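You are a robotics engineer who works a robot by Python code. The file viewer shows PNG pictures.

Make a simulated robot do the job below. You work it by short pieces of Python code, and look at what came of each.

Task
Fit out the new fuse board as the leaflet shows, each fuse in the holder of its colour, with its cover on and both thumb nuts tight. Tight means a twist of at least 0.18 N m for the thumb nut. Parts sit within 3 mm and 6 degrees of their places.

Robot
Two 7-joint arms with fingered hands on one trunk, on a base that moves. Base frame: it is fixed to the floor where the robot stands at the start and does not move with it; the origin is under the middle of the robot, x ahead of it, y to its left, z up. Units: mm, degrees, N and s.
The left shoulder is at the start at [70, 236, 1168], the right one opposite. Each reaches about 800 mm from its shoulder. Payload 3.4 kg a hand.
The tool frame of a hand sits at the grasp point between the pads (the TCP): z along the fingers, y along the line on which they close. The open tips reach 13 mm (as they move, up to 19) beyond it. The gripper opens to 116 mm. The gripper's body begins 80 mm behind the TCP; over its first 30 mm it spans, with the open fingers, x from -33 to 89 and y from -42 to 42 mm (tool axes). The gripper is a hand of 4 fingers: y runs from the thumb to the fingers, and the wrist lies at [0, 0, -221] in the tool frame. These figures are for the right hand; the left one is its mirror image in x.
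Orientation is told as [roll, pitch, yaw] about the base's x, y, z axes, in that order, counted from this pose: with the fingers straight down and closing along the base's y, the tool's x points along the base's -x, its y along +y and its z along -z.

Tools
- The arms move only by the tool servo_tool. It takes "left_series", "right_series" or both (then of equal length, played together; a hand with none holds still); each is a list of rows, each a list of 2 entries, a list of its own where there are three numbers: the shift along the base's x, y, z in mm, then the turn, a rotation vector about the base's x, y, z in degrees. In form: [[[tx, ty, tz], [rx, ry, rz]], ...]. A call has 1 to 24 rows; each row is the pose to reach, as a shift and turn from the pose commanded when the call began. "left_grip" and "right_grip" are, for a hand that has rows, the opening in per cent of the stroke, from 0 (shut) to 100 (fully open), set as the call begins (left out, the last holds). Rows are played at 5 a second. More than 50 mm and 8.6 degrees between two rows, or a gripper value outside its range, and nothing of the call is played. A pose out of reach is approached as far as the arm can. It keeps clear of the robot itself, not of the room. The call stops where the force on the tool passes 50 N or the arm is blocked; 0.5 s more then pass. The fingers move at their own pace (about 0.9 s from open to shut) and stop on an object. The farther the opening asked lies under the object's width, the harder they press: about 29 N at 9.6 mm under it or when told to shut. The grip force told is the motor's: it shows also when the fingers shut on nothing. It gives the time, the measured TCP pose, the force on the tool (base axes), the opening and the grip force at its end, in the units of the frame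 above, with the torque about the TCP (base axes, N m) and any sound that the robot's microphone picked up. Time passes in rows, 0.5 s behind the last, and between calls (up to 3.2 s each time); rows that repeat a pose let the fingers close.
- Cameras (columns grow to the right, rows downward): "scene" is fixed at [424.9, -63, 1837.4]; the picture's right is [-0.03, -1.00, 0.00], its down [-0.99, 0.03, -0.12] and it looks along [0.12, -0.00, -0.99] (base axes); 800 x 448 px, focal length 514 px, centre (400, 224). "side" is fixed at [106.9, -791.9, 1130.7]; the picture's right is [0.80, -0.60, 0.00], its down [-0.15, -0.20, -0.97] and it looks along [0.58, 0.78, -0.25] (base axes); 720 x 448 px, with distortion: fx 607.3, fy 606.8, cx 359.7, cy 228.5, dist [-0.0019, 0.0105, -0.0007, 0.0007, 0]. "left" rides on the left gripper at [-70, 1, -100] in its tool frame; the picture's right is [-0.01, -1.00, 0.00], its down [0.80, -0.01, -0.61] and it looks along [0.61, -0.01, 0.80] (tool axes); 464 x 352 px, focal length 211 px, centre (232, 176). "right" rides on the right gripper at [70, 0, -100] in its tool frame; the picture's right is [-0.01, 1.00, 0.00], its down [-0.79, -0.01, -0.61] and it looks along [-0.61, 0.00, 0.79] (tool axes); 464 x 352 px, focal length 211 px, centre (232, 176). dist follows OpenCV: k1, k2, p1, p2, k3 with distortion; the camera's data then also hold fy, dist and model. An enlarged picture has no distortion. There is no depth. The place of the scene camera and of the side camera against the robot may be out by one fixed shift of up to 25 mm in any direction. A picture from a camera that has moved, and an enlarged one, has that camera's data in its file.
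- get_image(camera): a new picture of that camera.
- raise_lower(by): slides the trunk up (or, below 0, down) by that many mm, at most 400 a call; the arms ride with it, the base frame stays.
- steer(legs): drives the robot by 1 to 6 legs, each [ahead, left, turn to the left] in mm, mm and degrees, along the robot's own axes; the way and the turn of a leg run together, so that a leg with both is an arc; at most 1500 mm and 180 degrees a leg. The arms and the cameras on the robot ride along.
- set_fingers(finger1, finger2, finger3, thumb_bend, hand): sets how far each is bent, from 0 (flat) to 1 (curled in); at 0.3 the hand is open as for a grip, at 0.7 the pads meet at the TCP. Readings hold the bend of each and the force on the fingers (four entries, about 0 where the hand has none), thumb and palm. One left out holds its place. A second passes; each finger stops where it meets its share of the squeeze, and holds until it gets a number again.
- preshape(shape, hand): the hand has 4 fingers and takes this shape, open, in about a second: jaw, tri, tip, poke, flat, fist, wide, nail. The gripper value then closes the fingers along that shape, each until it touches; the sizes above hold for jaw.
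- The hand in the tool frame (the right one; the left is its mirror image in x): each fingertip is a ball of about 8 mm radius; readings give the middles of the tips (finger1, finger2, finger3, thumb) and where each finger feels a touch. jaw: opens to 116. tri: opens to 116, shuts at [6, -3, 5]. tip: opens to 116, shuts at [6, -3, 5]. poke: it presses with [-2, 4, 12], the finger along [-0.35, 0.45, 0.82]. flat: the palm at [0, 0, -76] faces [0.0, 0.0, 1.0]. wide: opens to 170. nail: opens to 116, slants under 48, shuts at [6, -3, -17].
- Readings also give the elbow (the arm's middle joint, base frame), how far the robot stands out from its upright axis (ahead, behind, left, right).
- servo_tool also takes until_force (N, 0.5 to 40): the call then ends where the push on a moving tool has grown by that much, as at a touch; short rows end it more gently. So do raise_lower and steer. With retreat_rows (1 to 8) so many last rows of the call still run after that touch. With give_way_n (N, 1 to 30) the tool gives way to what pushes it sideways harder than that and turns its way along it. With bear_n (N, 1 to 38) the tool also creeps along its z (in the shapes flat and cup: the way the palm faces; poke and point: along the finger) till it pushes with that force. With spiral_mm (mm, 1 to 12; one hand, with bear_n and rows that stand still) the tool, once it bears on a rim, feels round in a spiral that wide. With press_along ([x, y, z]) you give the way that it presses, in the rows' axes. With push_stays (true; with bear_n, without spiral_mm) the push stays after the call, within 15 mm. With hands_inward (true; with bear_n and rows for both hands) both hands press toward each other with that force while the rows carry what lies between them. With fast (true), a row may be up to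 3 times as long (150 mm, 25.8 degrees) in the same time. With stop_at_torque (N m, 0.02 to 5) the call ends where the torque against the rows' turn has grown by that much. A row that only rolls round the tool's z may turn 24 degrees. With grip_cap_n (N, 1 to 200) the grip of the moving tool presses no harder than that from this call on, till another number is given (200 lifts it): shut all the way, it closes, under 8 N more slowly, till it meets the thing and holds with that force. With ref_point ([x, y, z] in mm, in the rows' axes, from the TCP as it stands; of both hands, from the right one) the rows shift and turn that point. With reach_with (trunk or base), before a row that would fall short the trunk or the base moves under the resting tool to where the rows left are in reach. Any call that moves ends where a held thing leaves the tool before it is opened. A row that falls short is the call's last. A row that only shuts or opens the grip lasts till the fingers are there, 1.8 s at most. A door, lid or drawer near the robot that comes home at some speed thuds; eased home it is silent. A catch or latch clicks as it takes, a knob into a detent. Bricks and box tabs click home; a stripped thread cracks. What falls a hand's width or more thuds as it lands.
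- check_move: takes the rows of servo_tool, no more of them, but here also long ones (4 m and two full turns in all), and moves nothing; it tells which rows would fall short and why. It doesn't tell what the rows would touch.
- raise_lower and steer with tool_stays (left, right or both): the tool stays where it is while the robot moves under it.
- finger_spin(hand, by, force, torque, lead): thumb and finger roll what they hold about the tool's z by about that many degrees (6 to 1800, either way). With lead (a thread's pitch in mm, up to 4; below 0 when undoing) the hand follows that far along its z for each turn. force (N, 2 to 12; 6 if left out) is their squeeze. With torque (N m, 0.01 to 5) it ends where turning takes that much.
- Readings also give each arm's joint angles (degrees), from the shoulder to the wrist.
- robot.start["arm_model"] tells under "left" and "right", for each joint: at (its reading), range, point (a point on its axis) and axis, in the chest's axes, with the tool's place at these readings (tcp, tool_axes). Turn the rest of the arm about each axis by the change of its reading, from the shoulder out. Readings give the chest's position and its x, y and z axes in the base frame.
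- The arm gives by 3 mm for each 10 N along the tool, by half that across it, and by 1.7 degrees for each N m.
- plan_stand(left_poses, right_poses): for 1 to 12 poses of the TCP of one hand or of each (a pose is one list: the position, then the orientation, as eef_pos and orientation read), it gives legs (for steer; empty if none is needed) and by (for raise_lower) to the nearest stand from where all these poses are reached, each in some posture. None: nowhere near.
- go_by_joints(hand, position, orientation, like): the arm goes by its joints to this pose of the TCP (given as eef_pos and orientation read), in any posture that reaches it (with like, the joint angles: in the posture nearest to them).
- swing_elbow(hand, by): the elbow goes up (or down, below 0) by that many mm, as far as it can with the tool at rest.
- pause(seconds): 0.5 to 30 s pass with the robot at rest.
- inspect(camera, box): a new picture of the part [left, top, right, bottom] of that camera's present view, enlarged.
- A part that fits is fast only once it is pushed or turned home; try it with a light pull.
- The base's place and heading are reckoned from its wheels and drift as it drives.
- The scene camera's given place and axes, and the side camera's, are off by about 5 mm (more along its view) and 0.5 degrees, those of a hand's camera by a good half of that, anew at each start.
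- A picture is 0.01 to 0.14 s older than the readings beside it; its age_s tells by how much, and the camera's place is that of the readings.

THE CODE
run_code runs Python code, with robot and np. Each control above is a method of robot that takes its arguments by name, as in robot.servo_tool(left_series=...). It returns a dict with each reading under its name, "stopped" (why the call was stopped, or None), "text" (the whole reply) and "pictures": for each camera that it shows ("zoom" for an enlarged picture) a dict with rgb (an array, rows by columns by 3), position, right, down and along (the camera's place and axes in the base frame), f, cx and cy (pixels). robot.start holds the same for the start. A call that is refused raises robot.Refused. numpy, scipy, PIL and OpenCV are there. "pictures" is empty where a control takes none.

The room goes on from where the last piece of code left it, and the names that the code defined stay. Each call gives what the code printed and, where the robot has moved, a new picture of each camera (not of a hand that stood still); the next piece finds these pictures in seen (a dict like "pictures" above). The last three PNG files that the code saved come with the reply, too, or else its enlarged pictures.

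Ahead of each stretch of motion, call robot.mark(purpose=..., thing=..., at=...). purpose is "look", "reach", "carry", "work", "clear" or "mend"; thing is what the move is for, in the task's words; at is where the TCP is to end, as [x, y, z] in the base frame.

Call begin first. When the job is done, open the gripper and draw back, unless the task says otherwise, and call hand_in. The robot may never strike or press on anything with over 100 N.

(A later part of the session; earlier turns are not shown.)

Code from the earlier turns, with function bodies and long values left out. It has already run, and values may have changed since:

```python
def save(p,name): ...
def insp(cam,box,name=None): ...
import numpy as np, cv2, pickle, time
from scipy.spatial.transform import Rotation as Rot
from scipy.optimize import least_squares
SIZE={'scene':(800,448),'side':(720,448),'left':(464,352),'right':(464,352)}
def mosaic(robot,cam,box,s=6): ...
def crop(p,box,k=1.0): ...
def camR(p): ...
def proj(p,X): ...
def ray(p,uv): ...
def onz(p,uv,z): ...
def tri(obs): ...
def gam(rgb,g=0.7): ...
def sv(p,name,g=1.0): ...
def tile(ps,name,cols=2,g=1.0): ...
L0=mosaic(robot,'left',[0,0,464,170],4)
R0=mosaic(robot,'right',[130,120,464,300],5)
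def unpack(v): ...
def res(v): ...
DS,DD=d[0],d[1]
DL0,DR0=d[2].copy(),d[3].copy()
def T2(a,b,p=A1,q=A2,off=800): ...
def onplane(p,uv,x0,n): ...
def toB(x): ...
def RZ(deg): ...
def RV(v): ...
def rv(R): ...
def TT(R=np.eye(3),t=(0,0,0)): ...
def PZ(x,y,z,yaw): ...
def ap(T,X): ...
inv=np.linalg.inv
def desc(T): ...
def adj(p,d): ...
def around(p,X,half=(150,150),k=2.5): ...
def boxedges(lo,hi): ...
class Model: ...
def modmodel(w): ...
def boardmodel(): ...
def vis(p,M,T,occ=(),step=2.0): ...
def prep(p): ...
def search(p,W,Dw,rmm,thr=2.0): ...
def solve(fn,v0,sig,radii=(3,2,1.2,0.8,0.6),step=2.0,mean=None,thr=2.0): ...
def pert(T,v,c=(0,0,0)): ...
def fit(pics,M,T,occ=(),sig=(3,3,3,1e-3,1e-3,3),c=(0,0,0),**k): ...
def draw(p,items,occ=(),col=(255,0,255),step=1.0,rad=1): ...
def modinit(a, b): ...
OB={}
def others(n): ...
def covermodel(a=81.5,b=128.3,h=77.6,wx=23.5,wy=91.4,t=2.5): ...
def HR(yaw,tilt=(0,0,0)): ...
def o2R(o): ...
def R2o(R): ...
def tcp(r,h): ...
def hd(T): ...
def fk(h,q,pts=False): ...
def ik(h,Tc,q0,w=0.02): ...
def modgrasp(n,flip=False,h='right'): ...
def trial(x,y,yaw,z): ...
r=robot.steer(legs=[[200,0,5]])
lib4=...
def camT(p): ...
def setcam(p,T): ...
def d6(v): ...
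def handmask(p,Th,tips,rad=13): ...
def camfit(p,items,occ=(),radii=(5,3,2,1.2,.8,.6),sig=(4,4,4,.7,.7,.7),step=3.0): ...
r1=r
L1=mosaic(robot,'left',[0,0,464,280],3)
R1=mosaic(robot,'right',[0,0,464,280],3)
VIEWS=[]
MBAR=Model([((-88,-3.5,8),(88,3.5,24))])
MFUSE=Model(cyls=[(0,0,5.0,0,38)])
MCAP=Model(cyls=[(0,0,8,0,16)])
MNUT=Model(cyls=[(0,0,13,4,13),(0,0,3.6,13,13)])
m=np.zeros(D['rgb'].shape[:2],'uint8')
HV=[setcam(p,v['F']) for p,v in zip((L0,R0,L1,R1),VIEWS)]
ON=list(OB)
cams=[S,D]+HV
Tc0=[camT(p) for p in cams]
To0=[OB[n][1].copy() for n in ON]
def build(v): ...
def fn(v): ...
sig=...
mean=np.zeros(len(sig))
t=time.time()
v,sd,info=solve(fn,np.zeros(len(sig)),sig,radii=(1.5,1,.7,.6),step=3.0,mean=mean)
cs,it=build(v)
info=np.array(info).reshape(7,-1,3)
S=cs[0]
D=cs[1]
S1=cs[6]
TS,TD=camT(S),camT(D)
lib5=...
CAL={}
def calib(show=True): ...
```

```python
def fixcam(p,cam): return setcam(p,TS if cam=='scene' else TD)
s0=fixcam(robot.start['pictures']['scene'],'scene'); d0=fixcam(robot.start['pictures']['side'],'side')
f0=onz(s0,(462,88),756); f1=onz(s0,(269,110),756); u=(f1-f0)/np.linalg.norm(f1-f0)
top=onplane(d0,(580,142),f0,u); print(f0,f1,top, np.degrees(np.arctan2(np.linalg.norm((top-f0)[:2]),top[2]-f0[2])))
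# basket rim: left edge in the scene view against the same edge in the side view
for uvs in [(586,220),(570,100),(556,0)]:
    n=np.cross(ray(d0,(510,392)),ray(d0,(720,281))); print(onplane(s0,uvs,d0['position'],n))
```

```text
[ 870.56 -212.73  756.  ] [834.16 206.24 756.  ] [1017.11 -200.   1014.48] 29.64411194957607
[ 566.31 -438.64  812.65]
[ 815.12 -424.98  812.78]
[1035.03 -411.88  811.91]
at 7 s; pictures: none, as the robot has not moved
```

```python
lib6=r'''
ST={}; MNT={'left':[],'right':[]}; LOG=[]
def mount(h):
    A=np.array(MNT[h]); return TT(Rot.from_matrix(A[:,:3,:3]).mean().as_matrix(),A[:,:3,3].mean(0))
def upd(r,show=()):
    ST['r']=r
    for h in('left','right'):
        if h+'_eef_pos' not in r: continue
        T=tcp(r,h); ST[h+'_rd']=T; p=r.get('pictures',{}).get(h)
        ST[h+'_N']=None
        if p is not None: MNT[h].append(inv(T)@camT(p)); ST[h+'_N']=camT(p)
        ST[h+'_fit']=None
        ST[h+'_tips']=np.array(r[h+'_fingertips'],float); ST[h+'_q']=np.array(r[h+'_joint angles'])
    for h in show:
        LOG.append((r['clock'],h,hd(cur(h))))
        print(h,'t',r['clock'],'W',hd(cur(h)),'F',r[h+'_force'],'M',r[h+'_torque'],'open',r[h+'_opening'],'gf',r[h+'_gripper_force'],'ff',r[h+'_finger forces'])
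    if show:
        known=('clock','left_','right_','trunk travel','robot x','stands out','chest ','stops so far')
        ex=[l for l in r['text'].split('\n') if l and not l.startswith(known)]
        if ex: print('   >>',' | '.join(ex))
    return r
def cur(h):
    if ST.get(h+'_fit') is not None: return ST[h+'_fit']
    if ST.get(h+'_N') is None:
        try:
            p=robot.get_image(camera=h)['pictures'][h]; ST[h+'_N']=camT(p)
        except Exception as e: return CAL['W']@ST[h+'_rd']
    return CAL['W']@ST[h+'_N']@inv(mount(h))
def lerpT(A,B,s): return TT(RV(s*rv(B[:3,:3]@A[:3,:3].T))@A[:3,:3],A[:3,3]+s*(B[:3,3]-A[:3,3]))
def dense(Ts,rad=30):
    L=[Ts[0]]
    n=len(Ts); ds=[max(np.linalg.norm(Ts[i+1][:3,3]-Ts[i][:3,3]),1e-6) for i in range(n-1)]
    rads=[0]+[min(rad if np.isscalar(rad) else rad[i-1],ds[i-1]*(.5 if i>1 else .7),ds[i]*(.5 if i<n-2 else .7)) for i in range(1,n-1)]+[0]
    for i in range(n-1):
        a,b=rads[i]/ds[i],1-rads[i+1]/ds[i]
        for s in np.linspace(a,b,25)[1:]: L.append(lerpT(Ts[i],Ts[i+1],s))
        if i<n-2:
            A=L[-1]; C=lerpT(Ts[i+1],Ts[i+2],rads[i+1]/ds[i+1])
            for s in np.linspace(0,1,13)[1:]: L.append(lerpT(lerpT(A,Ts[i+1],s),lerpT(Ts[i+1],C,s),s))
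    return L
def resample(L,v=38,w=7.8,n=None,ease=0.3):
    c=np.r_[0,np.cumsum([max(np.linalg.norm(b[:3,3]-a[:3,3])/v,np.linalg.norm(rv(b[:3,:3]@a[:3,:3].T))/w,1e-9) for a,b in zip(L,L[1:])])]
    need=int(np.ceil(c[-1]+1.6)) if c[-1]>0.5 else 2
    if n is None: n=min(need,24)
    sp=np.minimum(1,np.minimum((np.arange(n)+.9)/2.2,(n-np.arange(n)-.3)/2.4))
    if c[-1]/sp.sum()>1.08: sp=np.minimum(1,sp+0.35)
    if c[-1]/sp.sum()>1.08: sp=np.ones(n)
    s=np.cumsum(sp)/sp.sum()*c[-1]; out=[]
    for x in s:
        i=min(max(np.searchsorted(c,x)-1,0),len(L)-2); out.append(lerpT(L[i],L[i+1],np.clip((x-c[i])/(c[i+1]-c[i]),0,1)))
    return out,need
def torows(T0,Ts):
    Ri=CAL['W'][:3,:3].T
    return [[np.round(Ri@(T[:3,3]-T0[:3,3]),3).tolist(),np.round(Ri@rv(T[:3,:3]@T0[:3,:3].T),3).tolist()] for T in Ts]
def sdist(M,T,X):
    P=ap(inv(T),X); d=np.full(len(P),1e9)
    for lo,hi in M.boxes:
        q=np.maximum(lo-P,P-hi); d=np.minimum(d,np.linalg.norm(np.maximum(q,0),axis=1)+np.minimum(q.max(1),0))
    for x,y,r_,z0,z1 in M.cyls:
        q=np.c_[np.hypot(P[:,0]-x,P[:,1]-y)-r_,np.maximum(z0-P[:,2],P[:,2]-z1)]; d=np.minimum(d,np.linalg.norm(np.maximum(q,0),axis=1)+np.minimum(q.max(1),0))
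    return d
def handpts(h,tips):
    P=[];R=[];N=[]
    for k,t in enumerate(tips):
        t=np.array(t,float); b=np.array([np.sign(t[0])*19,np.sign(SIDE[k])*32,-80.])
        for s in np.linspace(0,1,19):
            x=b+(t-b)*s; x[1]+=SIDE[k]*BULGE*np.sin(np.pi*s); P.append(x); R.append(8+3.5*min(1,(1-s)*2)); N.append('f%d'%(k+1))
    sx=1 if h=='right' else -1
    for x in np.linspace(-33,89,14):
        for y in np.linspace(-42,42,9):
            if x<40 or abs(y)<25: P.append([sx*x,y,-78 if x<40 else -80]); R.append(0); N.append('body')
    return np.array(P),np.array(R),N
SIDE=[1,1,-1,-1]; BULGE=3
FIX={}
def clear(h,L,tips=None,held=None,skip=(),top=4):
    P,R,N=handpts(h,ST[h+'_tips'] if tips is None else tips)
    if held is not None:
        M=OB[held][0]; Q,_=M.samples(np.array([500.,0,0]),4); Q=ap(HELD[held],Q); P=np.vstack([P,Q]); R=np.r_[R,np.zeros(len(Q))]; N=N+['held']*len(Q)
    X=np.vstack([ap(T,P) for T in L]); RR=np.tile(R,len(L)); out=[]
    for n,(M,T) in list(OB.items())+list(FIX.items()):
        if n==held or n in skip: continue
        d=sdist(M,T,X)-RR; i=d.argmin(); out.append((round(float(d[i]),1),n,N[i%len(P)],round(i//len(P)/max(1,len(L)-1),2)))
    return sorted(out)[:top]
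HELD={}
def jawtips(h,op):
    sx=1 if h=='right' else -1; y=op/2+8
    return np.array([[sx*19,y,8],[-sx*19,y,8],[-sx*19,-y,8],[sx*19,-y,8]])
def plan(h,way,rad=30,v=38,w=7.8,n=None):
    T0=cur(h); L=dense([T0]+list(way),rad); Ts,need=resample(L,v,w,n); return T0,L,Ts,need
def go(left=None,right=None,lg=None,rg=None,rad=30,v=38,w=7.8,hold=0,check=False,**kw):
    W_={h:x for h,x in(('left',left),('right',right)) if x is not None}
    n=min(24-hold,max(plan(h,x,rad,v,w)[3] for h,x in W_.items())); a={}
    for h,x in W_.items():
        T0,L,Ts,_=plan(h,x,rad,v,w,n); a[h+'_series']=torows(T0,Ts+[Ts[-1]]*hold)
    if check: return robot.check_move(**a)['text']
    if lg is not None: a['left_grip']=float(lg/1.16)
    if rg is not None: a['right_grip']=float(rg/1.16)
    return upd(robot.servo_tool(**a,**kw),list(W_))
def up(T,dz,dx=0,dy=0): return TT(t=(dx,dy,dz))@T
def H(x,y,z,yaw): return TT(HR(yaw),(x,y,z))
def mark(p,t,T): robot.mark(purpose=p,thing=t,at=[round(float(a),1) for a in (inv(CAL['W'])@T)[:3,3]])
def look(h,box=(0,0,464,280),s=3,skip=(),add=True,show=None,radii=(4,2.5,1.5,1,.7,.6),occ=()):
    p=mosaic(robot,h,list(box),s); N=camT(p); ST[h+'_N']=N
    p=setcam(p,CAL['W']@N@CAL[h]); Th=CAL['W']@N@inv(mount(h)); handmask(p,Th,ST[h+'_tips'])
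    items=[tuple(v) for k,v in OB.items() if k not in skip and k not in HELD]
    oc=[(OB[k][0],Th@HELD[k]) for k in HELD if HAND[k]==h]+list(occ)
    q,v,sd,info=camfit(p,items,oc,radii=radii)
    Tf=camT(q)@inv(CAL[h])@inv(mount(h)); ST[h+'_fit']=Tf; ST[h+'_pic']=q
    print('look',h,'fit-pred',hd(Tf)[:3]-hd(Th)[:3],rv(Tf[:3,:3]@Th[:3,:3].T),'sd',sd,info)
    if add: VIEWS.append(dict(h=h,era=CAL['era'],N=N,F=camT(q),sd=sd,tcp=ST[h+'_rd']))
    if show: sv(draw(q,items,oc,step=2),show,0.8)
    return q
def refit(h):
    ST[h+'_fit']=camT(ST[h+'_pic'])@inv(CAL[h])@inv(mount(h)); return ST[h+'_fit']
HAND={}
def fx(cam,X,half=60):
    b=fixcam(robot.start['pictures'][cam],cam); u,v=proj(b,X)[0]; W_,H_=SIZE[cam]; hh=half*H_/W_
    u=np.clip(u,half,W_-half); v=np.clip(v,hh,H_-hh)
    return fixcam(robot.inspect(camera=cam,box=[int(u-half),int(v-hh),int(u+half),int(v+hh)])['pictures']['zoom'],cam)
'''
open('lib6.py','w').write(lib6); exec(lib6)
for vw in VIEWS: MNT[vw['h']].append(inv(vw['tcp'])@vw['N'])
upd(r1)
Rl=RZ(5)@RV([0,29.6,0]); FIX['leaflet']=(Model([((0,0,0),(3,421,298))]),TT(Rl,f0))
FIX['basket']=(Model([((0,-380,0),(700,0,75))]),PZ(505,-438,755,3.5))
FIX['mat']=(Model([((0,-1000,-50),(700,1000,0))]),PZ(456,0,758,5))
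Tg=OB['gblk'][1]; Gg=TT(HR(desc(Tg)[5]),ap(Tg,[10,0,0])); Gg[2,3]=758+13+5
print(hd(Gg),clear('left',[Gg],jawtips('left',26),skip=['gblk']))
mark('reach','green terminal block',up(Gg,45))
upd(robot.raise_lower(by=-50),['left','right'])
Wr=H(725,-130,905,60)
print(go(left=[up(Gg,45)],right=[Wr],check=True))
r=go(left=[up(Gg,45)],right=[Wr],lg=27,rg=56)
print(r['left_fingertips'],r['left_bend'],r['right_fingertips'],r['right_bend'],r['left_joint angles'],r['right_joint angles'],r['chest position'])
```

```text
[754.4  132.42 776.     0.     0.    19.67] [(2.0, 'mat', 'f1', np.float64(0.0)), (5.7, 'bbar', 'f4', np.float64(0.0)), (7.4, 'rbar', 'f3', np.float64(0.0)), (20.8, 'cover', 'f1', np.float64(0.0))]
left t 8.5 W [728.52 146.4  947.55   0.12   0.01   4.55] F [-0.1, 0.2, 0.3] M [0.02, -0.02, 0.0] open 115.8 gf 0.0 ff [0.1, 0.1, 0.0, 0.1, 0.0, 0.1]
right t 8.5 W [ 598.05 -213.07  956.7     0.15    0.03    4.56] F [0.3, -0.6, -0.6] M [-0.03, -0.01, 0.01] open 116.2 gf 0.0 ff [0.1, 0.1, 0.1, 0.0, 0.0, 0.1]
every row is in reach
left fingertips at the last pose, as now bent (base frame): [[750.0, 200.0, 815.0], [715.0, 187.0, 815.0], [760.0, 63.0, 816.0], [796.0, 76.0, 816.0]]
right fingertips at the last pose, as now bent (base frame): [[660.0, -114.0, 901.0], [679.0, -81.0, 900.0], [794.0, -146.0, 901.0], [775.0, -179.0, 901.0]]
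left t 11.8 W [753.22 129.35 820.34  -0.08  -0.25  19.59] F [-0.8, 0.4, -0.9] M [0.0, 0.02, -0.02] open 27.0 gf 0.1 ff [0.0, 0.0, 0.0, 0.0, 0.0, 0.0]
right t 11.8 W [ 725.85 -130.44  905.85    0.08   -0.25   60.08] F [0.4, 0.6, 0.2] M [-0.04, 0.03, -0.02] open 55.4 gf 0.0 ff [0.0, 0.0, 0.0, 0.0, 0.0, 0.1]
   >> left joints allow a turn about the tool's z of: [140.0, -210.0] | right joints allow a turn about the tool's z of: [90.0, -250.0]
[[-19.8, 21.8, 4.1], [18.9, 22.1, 3.7], [19.1, -22.4, 4.0], [-19.5, -21.1, 4.3]] [0.61, 0.61, 0.61, 0.61] [[19.3, 34.7, 5.7], [-19.1, 35.5, 5.1], [-19.4, -35.2, 4.8], [18.2, -35.6, 4.2]] [0.51, 0.51, 0.51, 0.5] [73.0, 13.4, -75.1, 61.1, -109.8, 90.9, -29.6] [76.1, 38.6, -69.5, 89.6, -101.3, 101.2, 82.4] [197.0, 7.2, 1119.9]
at 12 s; pictures: scene, right, left, side
```

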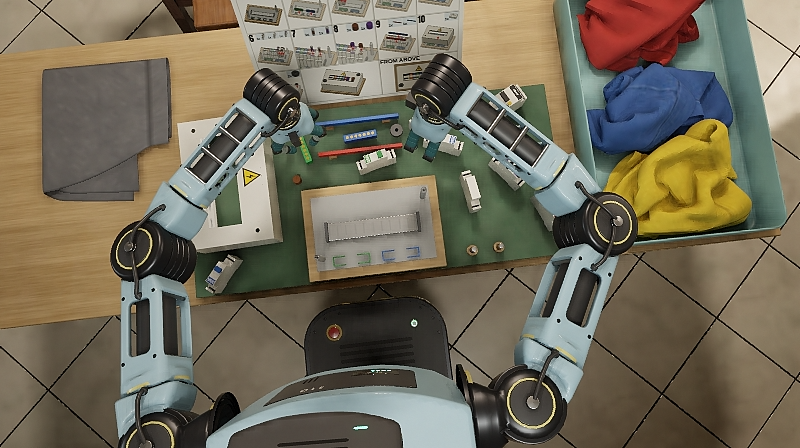

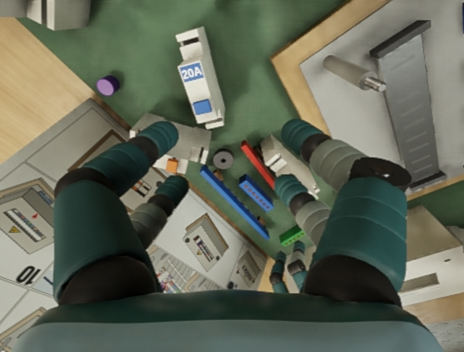

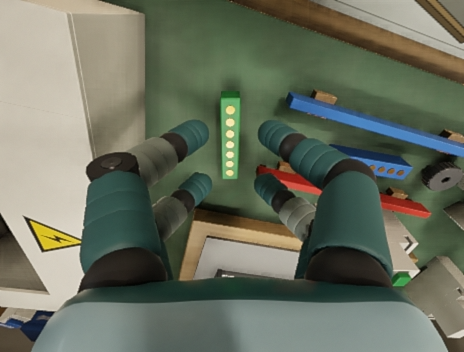

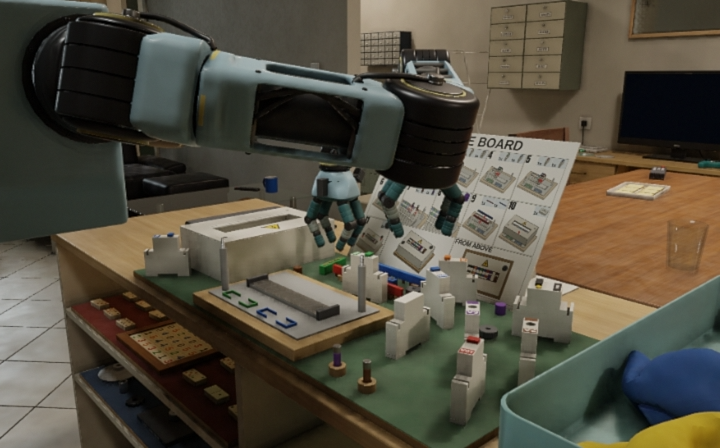

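```python
a=fx('side',cur('left')[:3,3]+[0,0,40],60); b=fx('side',cur('right')[:3,3]+[0,0,20],60)
c=fx('scene',cur('left')[:3,3]+[0,0,40],66); d_=fx('scene',cur('right')[:3,3]+[0,0,40],66)
def dots(p,X,col=(255,0,255)):
    q=dict(p); im=np.ascontiguousarray(np.asarray(p['rgb']).copy())
    for u,v in proj(p,X): cv2.circle(im,(int(u),int(v)),2,col,-1)
    q['rgb']=im; return q
def grid(h,x): return ap(cur(h),[[x,y,z] for y in range(-70,71,10) for z in range(-90,11,10)])
tile([dots(a,grid('left',19)),dots(b,ap(cur('right'),ST['right_tips'])),dots(c,ap(cur('left'),ST['left_tips'])),dots(d_,ap(cur('right'),ST['right_tips']))],'a.png',g=0.7)
sv(crop(a,[150,0,600,450],2.2),'b.png',0.7); A0=crop(a,[150,0,600,450],2.2)
```

```text
at 12 s; pictures: a.png, b.png
```

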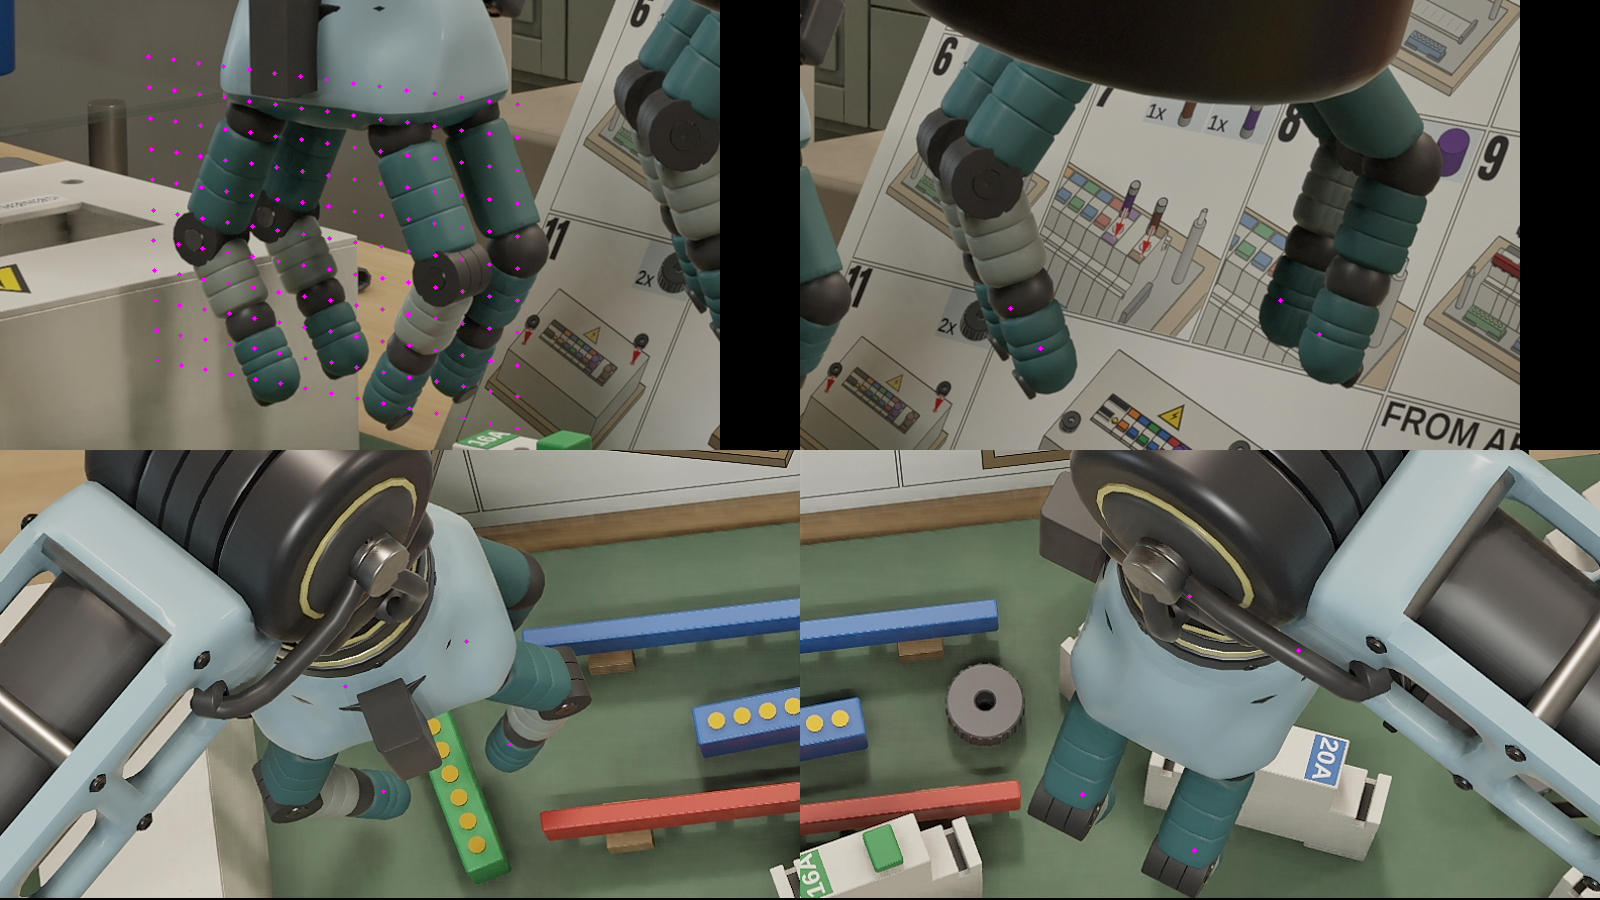

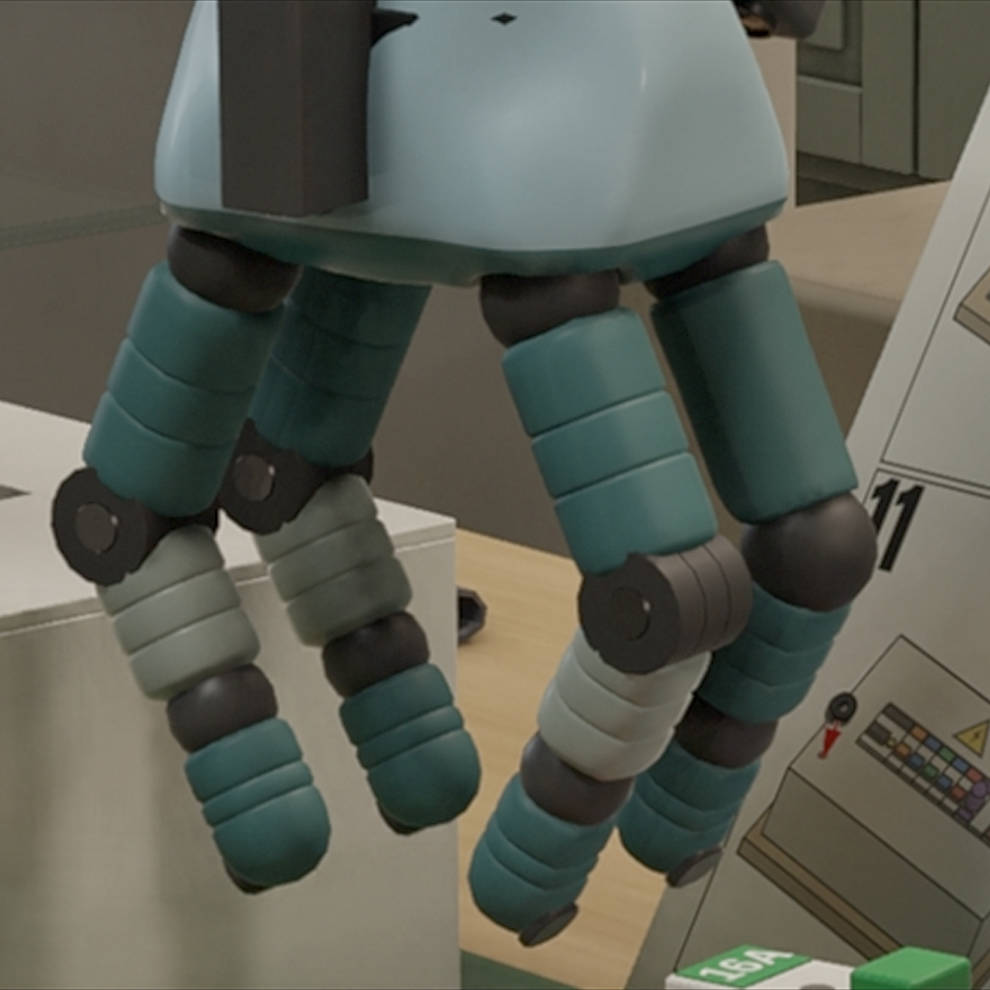

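```python
BULGE=18
lib7=r'''
def fingerline(t,k):
    t=np.array(t,float); sd=SIDE[k]; b=np.array([np.sign(t[0])*19,sd*FB[0],FB[1]])
    d=t-b; L=min(np.linalg.norm(d),FL[0]+FL[1]-.01); a=(FL[0]**2-FL[1]**2+L*L)/(2*L); hh=np.sqrt(max(FL[0]**2-a*a,0)); e=d/np.linalg.norm(d)
    n=np.array([0,e[2],-e[1]])*sd; j=b+a*e+hh*n
    P=np.vstack([b+np.outer(np.linspace(0,1,8),j-b),j+np.outer(np.linspace(0,1,12)[1:],t-j)])
    return P,np.r_[np.full(8,11.),np.linspace(11,8,12)[1:]]
def handmask(p,Th,tips,rad=13):
    H,W=p['rgb'].shape[:2]; m=np.zeros((H,W),'uint8') if p.get('mask') is None else p['mask'].astype('uint8')
    for k,t in enumerate(tips):
        P,R=fingerline(t,k)
        for X,r_ in zip(ap(Th,P),R):
            z=(X-p['position'])@p['along']
            if z>15:
                u,v=proj(p,X)[0]; cv2.circle(m,(int(u),int(v)),int((r_+3)*p['f']/z*np.hypot(1,np.hypot(u-p['cx'],v-p['cy'])/p['f']*.8)),1,-1)
    C=ap(Th,[[x,y,z] for x in(-35,35) for y in(-44,44) for z in(-130,-76)]); 
    z=(C-p['position'])@p['along']
    if (z>10).all(): cv2.fillConvexPoly(m,cv2.convexHull(proj(p,C).astype('int32')),1)
    else: m[int(p['cy']+(275-176)/210.7*p['f']):]=1
    p['mask']=m>0; return p
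def handpts(h,tips):
    P=[];R=[];N=[]
    for k,t in enumerate(tips):
        a,b=fingerline(t,k); P+=list(a); R+=list(b); N+=['f%d'%(k+1)]*len(a)
    sx=1 if h=='right' else -1
    for x in np.linspace(-33,89,14):
        for y in np.linspace(-42,42,9):
            if x<40 or abs(y)<25: P.append([sx*x,y,-76 if x<40 else -80]); R.append(0); N.append('body')
    return np.array(P),np.array(R),N
'''
FB=(27,-76); FL=(42,52)
open('lib7.py','w').write(lib7); exec(lib7)
qL=look('left',show='a.png'); qR=look('right',show='b.png'); calib(); refit('left'); refit('right')
Th=cur('left'); Ti=inv(Th)
def intool(p,uv,Th,x): return ap(inv(Th),onplane(p,uv,ap(Th,[x,0,0]),Th[:3,0]))
for n,uv,x in [('f2 base',(232,262),19),('f2 mid',(125,527),19),('f2 dist',(222,708),19),('f2 tip',(273,830),19),('f3 base',(550,298),19),('f3 mid',(660,605),19),('f3 dist',(575,778),19),('f3 tip',(527,875),19),('f1 tip',(424,775),-19),('th base',(712,255),-19),('th mid',(809,553),-19)]:
    print(n,intool(A0,uv,Th,x))
print(ST['left_tips']); print(desc(mount('left')),desc(mount('right')))
```

```text
look left fit-pred [0.03 1.34 0.67] [0.09 0.06 0.08] sd [0.11 0.17 0.08 0.05 0.02 0.02] (775, 945)
look right fit-pred [-0.67 -0.43 -0.89] [-0.15  0.05  0.17] sd [0.11 0.12 0.06 0.02 0.02 0.01] (1357, 1798)
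EL [-1.26 -0.77 -2.85  0.17  0.    0.03] [0.86 1.08 1.35] 
ER [-0.05 -2.32  0.1   0.05  0.01  0.24] [0.62 1.14 1.28] 
W [-0.51  0.05  0.23 -0.01  0.01  0.23 -1.42 -0.38 -0.31] [0.68 0.82 1.54]
   left [546.3  90.7 997.    0. ] [-0.42 -0.02 -0.06 -0.04 -0.05 -0.05]
   right [ 387.1 -256.4 1006.5    0. ] [ 0.42  0.02  0.27  0.02 -0.03 -0.08]
   left [729.9 145.1 996.2   4.9] [ 0.21 -0.46 -0.32 -0.04  0.01  0.03]
   right [ 602.6 -213.9 1006.     4.8] [-0.3   0.01  0.19  0.03 -0.06 -0.04]
   left [754.3 129.7 821.4  19.9] [0.1  0.74 0.47 0.06 0.04 0.03]
   right [ 727.9 -131.1  904.    60.5] [-0.03 -0.16 -0.62 -0.1   0.02  0.1 ]
f2 base [ 19.    27.01 -74.38]
f2 mid [ 19.    47.32 -33.08]
f2 dist [19.   30.34 -8.55]
f2 tip [19.   21.52  8.32]
f3 base [ 19.   -28.02 -75.57]
f3 mid [ 19.   -46.14 -34.42]
f3 dist [ 19.   -31.58  -7.47]
f3 tip [ 19.   -23.2    7.97]
f1 tip [-19.    22.33   8.99]
th base [-19.   -29.33 -75.18]
th mid [-19.   -45.75 -33.94]
[[-19.8  21.8   4.1]
 [ 18.9  22.1   3.7]
 [ 19.1 -22.4   4. ]
 [-19.5 -21.1   4.3]]
[-69.95  -0.01 -98.95 -37.5    0.06 -90.57] [ 69.45  -0.15 -99.04 -37.32  -0.01  90.44]
at 12 s; pictures: a.png, b.png
```

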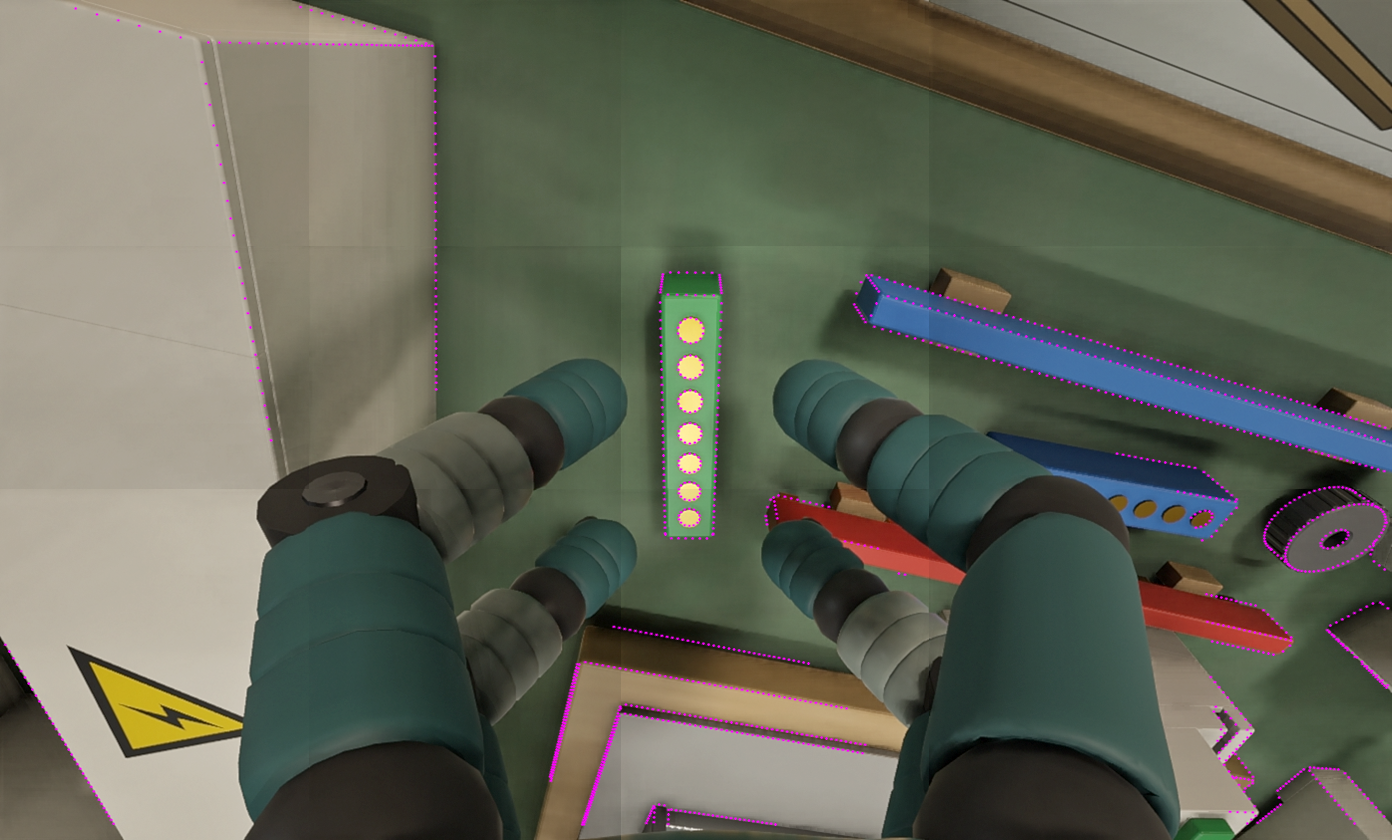

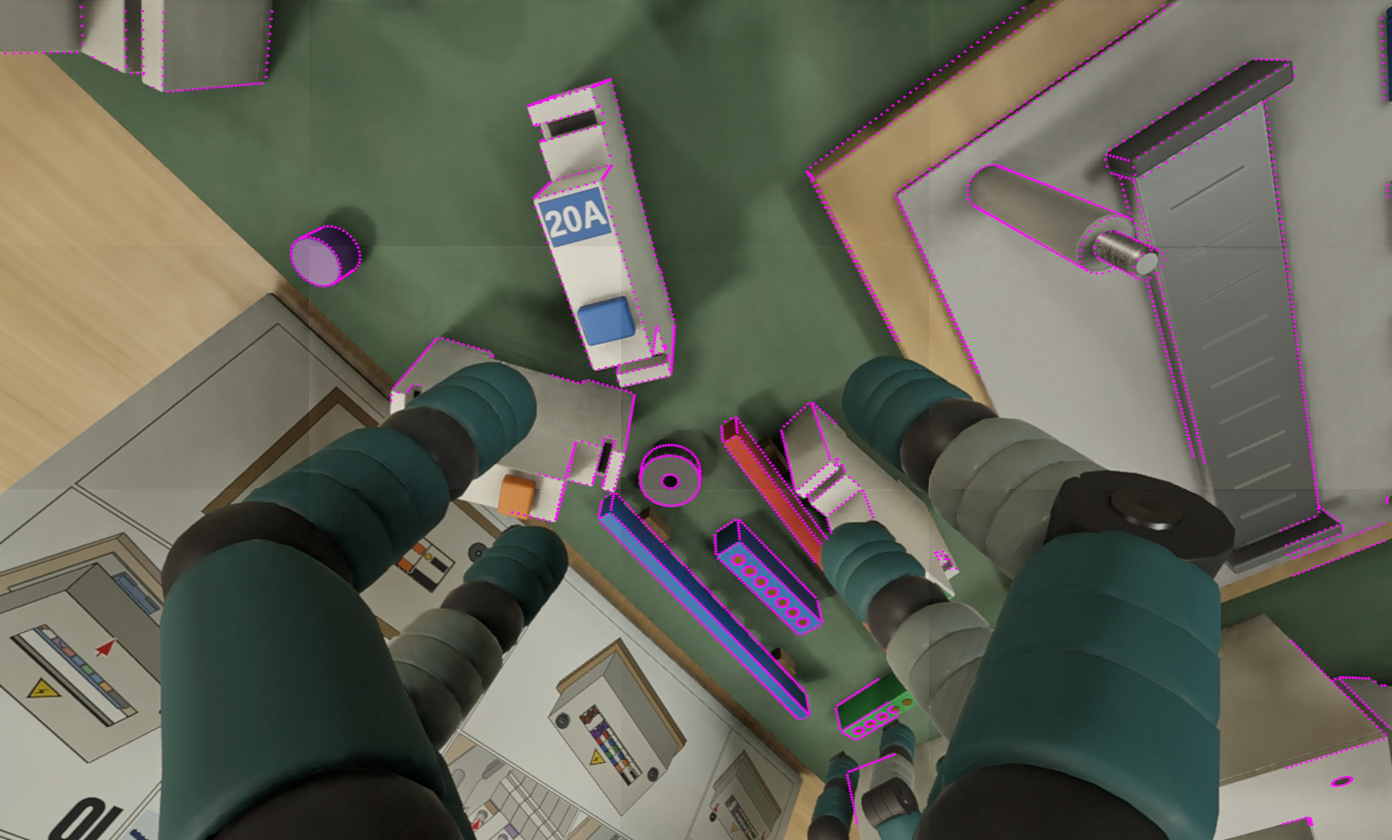

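```python
g=robot.get_image(camera='left'); print({k:v for k,v in g.items() if k not in('pictures','text')}); print(g['text'])
for n,a_,b_ in [('f1',(583,403),(424,775)),('f2',(600,556),(273,830)),('f3',(798.6,557.5),(527,875))]:
    x,e=tri([(qL,a_),(A0,b_)]); print(n,ap(inv(cur('left')),x),e)
B0=crop(b,[130,100,630,450],2.2)
for n,a_,b_ in [('f1',(887,400),((1047-800-130)*2.2,(364-100)*2.2)),('th',(493,406),((1330-800-130)*2.2,(353-100)*2.2))]:
    x,e=tri([(qR,a_),(B0,b_)]); print(n,ap(inv(cur('right')),x),e)
MT=Model(cyls=[(0,0,0,0,0)])
def rings(p,X,r=8):
    q=dict(p); im=np.ascontiguousarray(np.asarray(p['rgb']).copy())
    for x in X:
        e=x-p['position']; dd=np.linalg.norm(e); e/=dd; a=np.cross(e,[0,0,1.]); a/=np.linalg.norm(a); b=np.cross(e,a); an=np.linspace(0,2*np.pi,60)
        for u,v in proj(p,x+r/np.sqrt(1-(r/dd)**2)*(np.outer(np.cos(an),a)+np.outer(np.sin(an),b))): cv2.circle(im,(int(u),int(v)),1,(255,0,255),-1)
    q['rgb']=im; return q
tl=ap(cur('left'),ST['left_tips']+[0,0,4]); tr=ap(cur('right'),ST['right_tips']+[0,0,4])
tile([rings(crop(A0,[100,600,900,990],1.1),tl),rings(crop(qL,[480,320,920,640],1.5),tl),rings(crop(B0,[100,300,1100,770],.9),tr),rings(crop(qR,[400,320,1000,640],1.5),tr)],'a.png',g=.7)
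```

```text
{'stopped': None, 'taken': ''}
taken
f1 [-18.38  21.95   8.77] [0.05890410792510798, 0.058904107925226136]
f2 [18.89 21.72  8.32] [0.10162162530963809, 0.10162162530961698]
f3 [ 18.73 -22.87   8.05] [0.11142546697367652, 0.11142546697348961]
f1 [19.63 34.08  8.62] [0.3985456827079522, 0.3985456827078129]
th [ 19.3  -37.68   8.23] [0.002554804862250355, 0.0025548048623716076]
at 12 s; pictures: a.png
```

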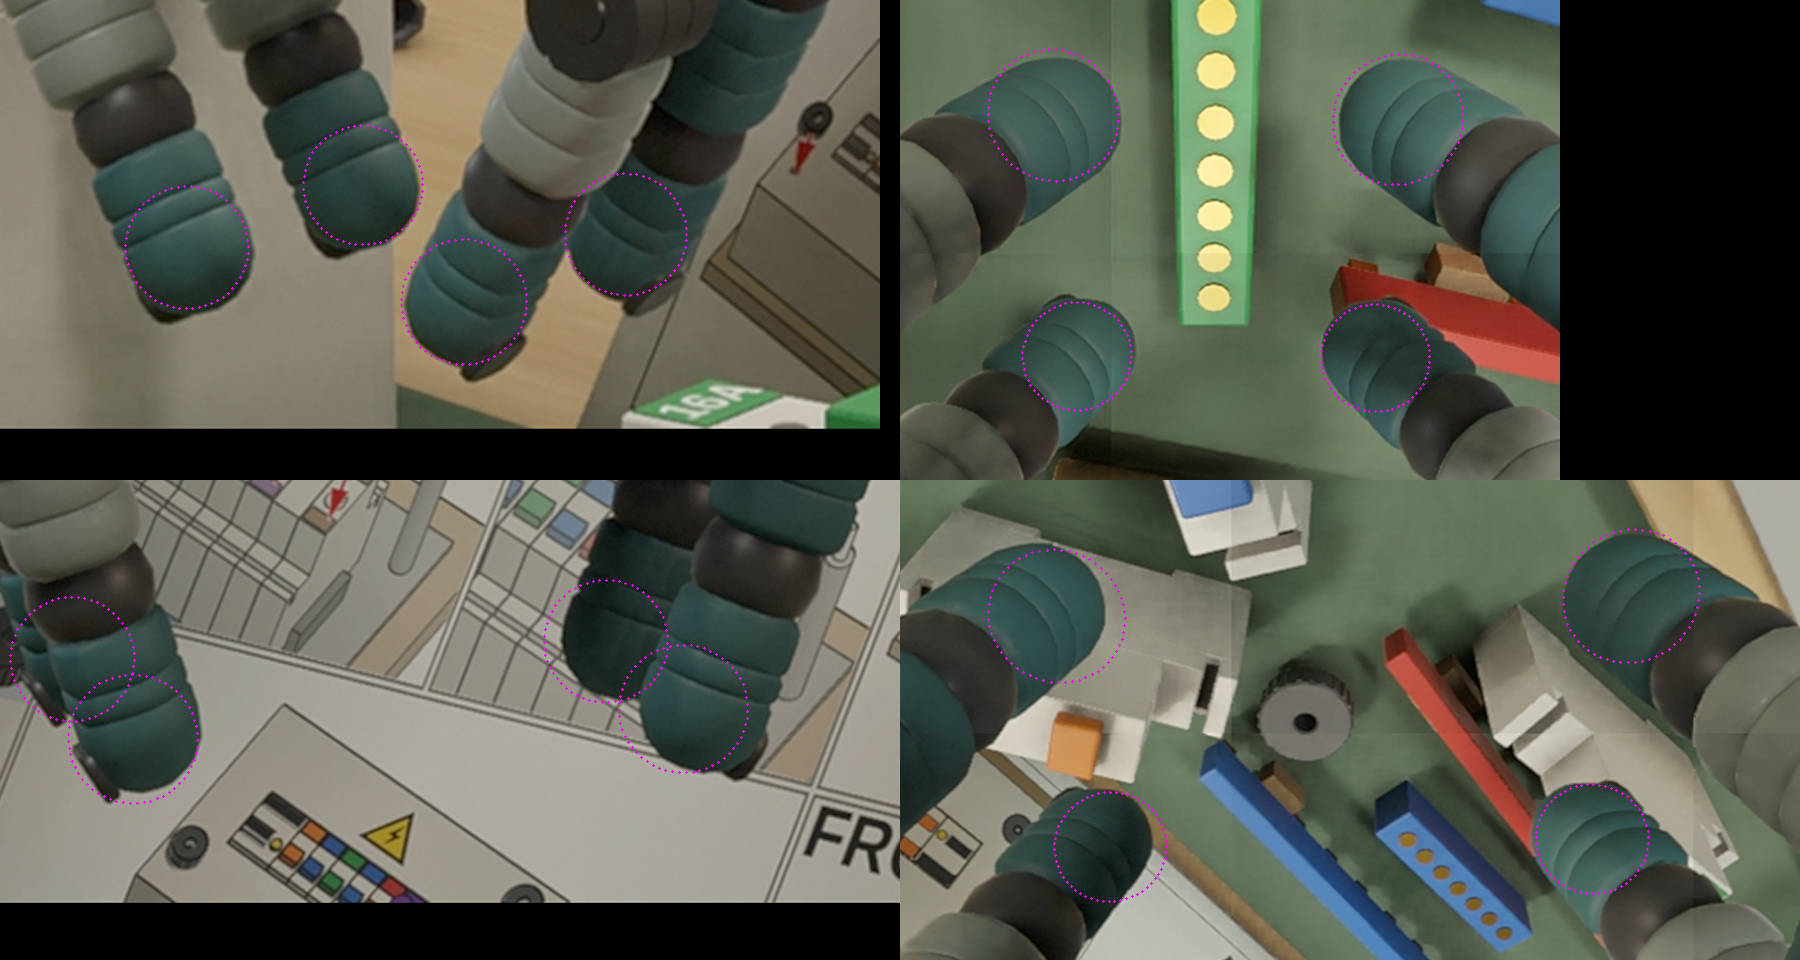

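```python
TIPC={}
for h,off in (('left',[0.2,-0.5,4.2]),('right',[0.4,-1.4,3.5])):
    TIPC[h]=ap(inv(camT(ST[h+'_pic']))@cur(h),np.array(off)+[0,0,4.7])
src=open('lib5.py').read().replace("x/sg]","x/sg,np.concatenate([(ap(mount(h)@Eof(x,h),TIPC[h])-[0,0,4.7])/.2 for h in TIPC])]")
open('lib5.py','w').write(src); exec(src); calib(); refit('left'); refit('right')
FB=(27.5,-79); FL=(46,48.5)
def jawtips(h,op):
    sx=1 if h=='right' else -1; y=op/2+8
    return np.array([[sx*19,y,4.5],[-sx*19,y,4.5],[-sx*19,-y,4.5],[sx*19,-y,4.5]])
print(fingerline(ST['left_tips'][1],1)[0][[0,7,12,-1]])
def hrings(p,h):
    for k,t in enumerate(ST[h+'_tips']):
        P,R=fingerline(t,k)
        for i in (0,7,13,18): p=rings(p,[ap(cur(h),P[i])],R[i])
    return p
tile([hrings(crop(A0,[0,0,990,990],.8),'left'),hrings(crop(B0,[0,0,1100,770],.9),'right')],'a.png',g=.7)
Gg[2,3]=758+13+4.5
for op in (26,22,14): print(op,clear('left',[Gg],jawtips('left',op),skip=['gblk','mat']))
Tb=OB['bblk'][1]
for op in (20,18,14):
  for dz in (13,14.5):
    Gb=TT(HR(desc(Tb)[5]),ap(Tb,[0,0,dz+4.5])); print('blue',op,dz,clear('right',[Gb],jawtips('right',op),skip=['bblk','mat']))
```

```text
EL [-1.68  1.52 -6.24  0.16 -0.08  0.05] [0.28 0.26 0.2 ] 
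ER [ 1.11  0.07 -2.53  0.04  0.01  0.32] [0.3  0.25 0.19] 
W [-0.83 -0.8  -3.63 -0.06 -0.01  0.28 -0.95 -0.55 -0.28] [0.36 0.39 0.24]
   left [546.3  90.7 997.    0. ] [-0.23  0.19 -0.19 -0.04 -0.04 -0.04]
   right [ 387.1 -256.4 1006.5    0. ] [ 0.22 -0.2   0.4   0.03 -0.01 -0.06]
   left [729.9 145.1 996.2   4.9] [ 0.08 -0.28 -0.45 -0.04  0.01  0.02]
   right [ 602.6 -213.9 1006.     4.8] [-0.93 -0.23  0.31  0.04 -0.04 -0.04]
   left [754.3 129.7 821.4  19.9] [0.1  1.   0.32 0.07 0.03 0.02]
   right [ 727.9 -131.1  904.    60.5] [ 0.5  -0.14 -0.44 -0.07 -0.    0.09]
[[ 19.    27.5  -79.  ]
 [ 18.95  47.54 -37.59]
 [ 18.93  35.98 -18.82]
 [ 18.9   22.1    3.7 ]]
26 [(1.3, 'bbar', 'f4', np.float64(0.0)), (7.0, 'cover', 'f1', np.float64(0.0)), (8.1, 'rbar', 'f3', np.float64(0.0)), (35.9, 'capB', 'f2', np.float64(0.0))]
22 [(2.4, 'bbar', 'f4', np.float64(0.0)), (7.8, 'rbar', 'f3', np.float64(0.0)), (8.1, 'cover', 'f1', np.float64(0.0)), (36.2, 'capB', 'f2', np.float64(0.0))]
14 [(4.8, 'bbar', 'f4', np.float64(0.0)), (7.9, 'rbar', 'f3', np.float64(0.0)), (10.6, 'cover', 'f1', np.float64(0.0)), (36.9, 'capB', 'f2', np.float64(0.0))]
blue 20 13 [(-7.0, 'rbar', 'f2', np.float64(0.0)), (-5.3, 'bbar', 'f4', np.float64(0.0)), (2.1, 'green', 'f1', np.float64(0.0)), (38.0, 'orange', 'body', np.float64(0.0))]
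blue 20 14.5 [(-6.5, 'rbar', 'f2', np.float64(0.0)), (-4.9, 'bbar', 'f4', np.float64(0.0)), (2.1, 'green', 'f1', np.float64(0.0)), (38.9, 'orange', 'body', np.float64(0.0))]
blue 18 13 [(-6.1, 'rbar', 'f2', np.float64(0.0)), (-4.8, 'bbar', 'f4', np.float64(0.0)), (2.7, 'green', 'f1', np.float64(0.0)), (38.0, 'orange', 'body', np.float64(0.0))]
blue 18 14.5 [(-5.8, 'rbar', 'f2', np.float64(0.0)), (-4.1, 'bbar', 'f4', np.float64(0.0)), (2.7, 'green', 'f1', np.float64(0.0)), (38.9, 'orange', 'body', np.float64(0.0))]
blue 14 13 [(-5.1, 'rbar', 'f2', np.float64(0.0)), (-3.9, 'bbar', 'f4', np.float64(0.0)), (4.0, 'green', 'f1', np.float64(0.0)), (38.0, 'orange', 'body', np.float64(0.0))]
blue 14 14.5 [(-4.1, 'rbar', 'f2', np.float64(0.0)), (-2.7, 'bbar', 'f4', np.float64(0.0)), (4.0, 'green', 'f1', np.float64(0.0)), (38.9, 'orange', 'body', np.float64(0.0))]
at 12 s; pictures: a.png
```

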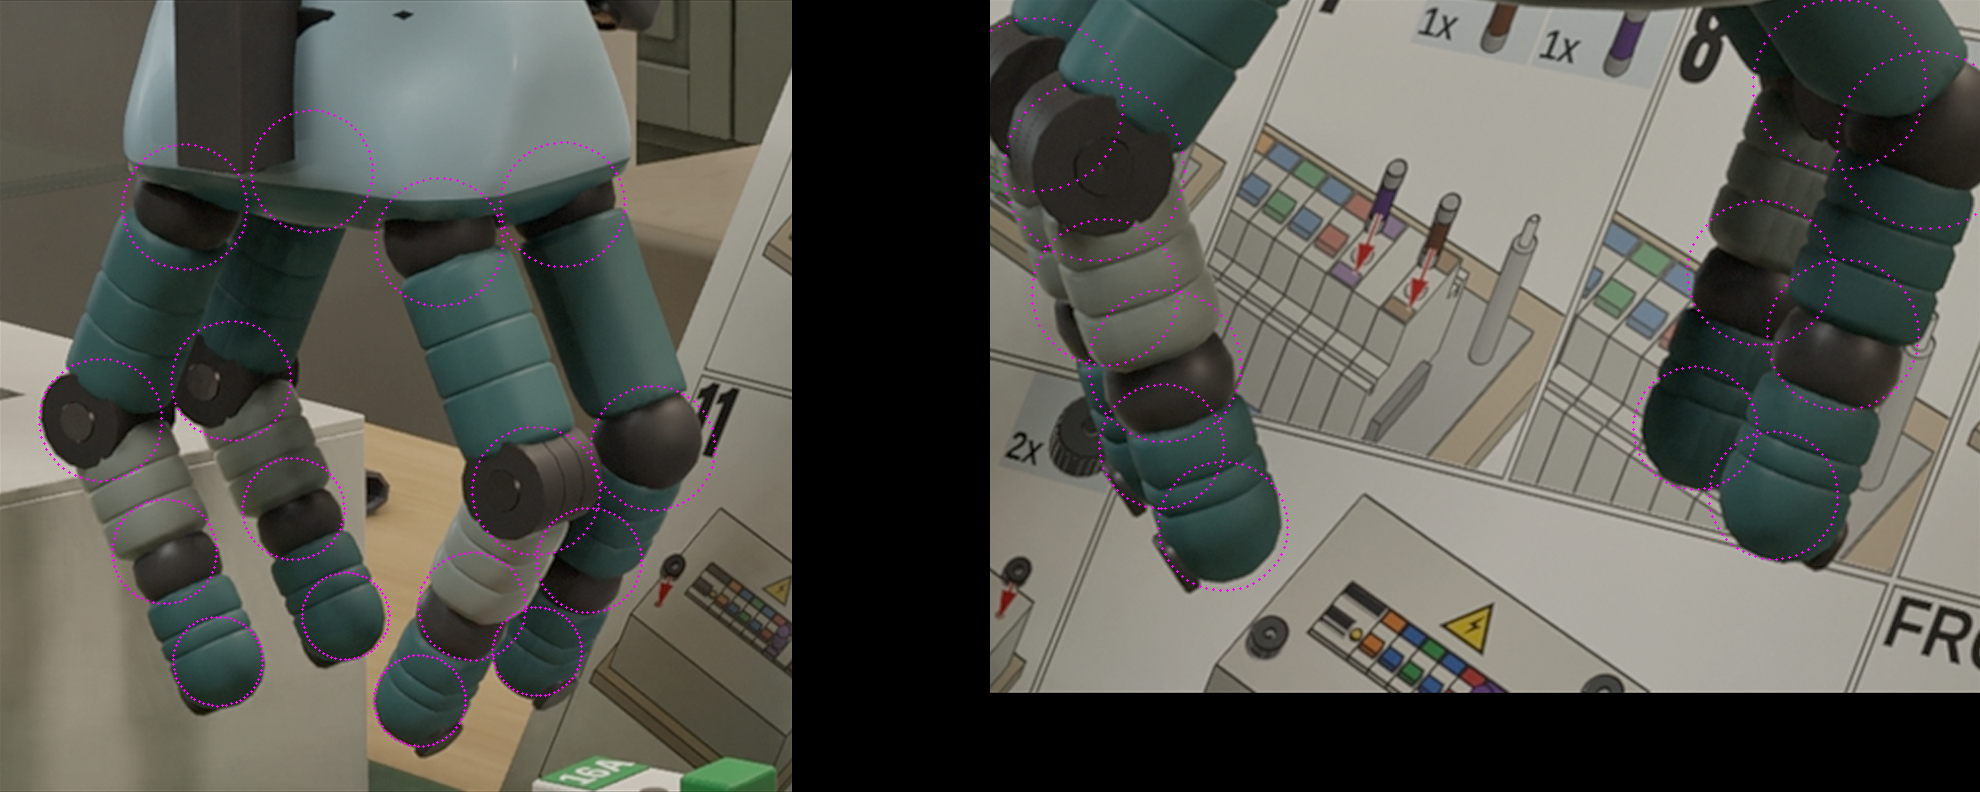

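```python
Gg=TT(HR(desc(Tg)[5]),ap(Tg,[7,0,0])); Gg[2,3]=758+12.5+4.5
print(clear('left',plan('left',[up(Gg,20),Gg])[1],jawtips('left',23),skip=['mat']))
def grip(h,op,**kw): return upd(robot.servo_tool(**{h+'_series':[[[0,0,0],[0,0,0]]],h+'_grip':float(op/1.16)},**kw),[h])
mark('reach','green terminal block',Gg)
r=go(left=[up(Gg,22),Gg],lg=23,v=16)
print(hd(Gg)); q=look('left',show='a.png')
print(hd(cur('left'))-hd(Gg))
```

```text
[(2.7, 'bbar', 'f4', np.float64(1.0)), (4.5, 'gblk', 'f2', np.float64(0.67)), (4.9, 'rbar', 'f3', np.float64(1.0)), (8.5, 'cover', 'f1', np.float64(0.6))]
left t 13.1 W [750.24 132.05 773.24   0.25   0.29  19.9 ] F [0.0, 0.5, 0.1] M [0.01, -0.01, 0.02] open 23.0 gf 0.1 ff [0.1, 0.0, 0.0, 0.0, 0.0, 0.0]
   >> left joints allow a turn about the tool's z of: [140.0, -210.0]
[751.58 131.41 775.     0.     0.    19.67]
look left fit-pred [1.62 0.77 0.24] [-0.34  0.13  0.04] sd [0.19 0.2  0.11 0.07 0.06 0.03] (503, 610)
[ 0.29  1.41 -1.52 -0.03  0.53  0.26]
at 13 s; pictures: scene, left, side, a.png
```

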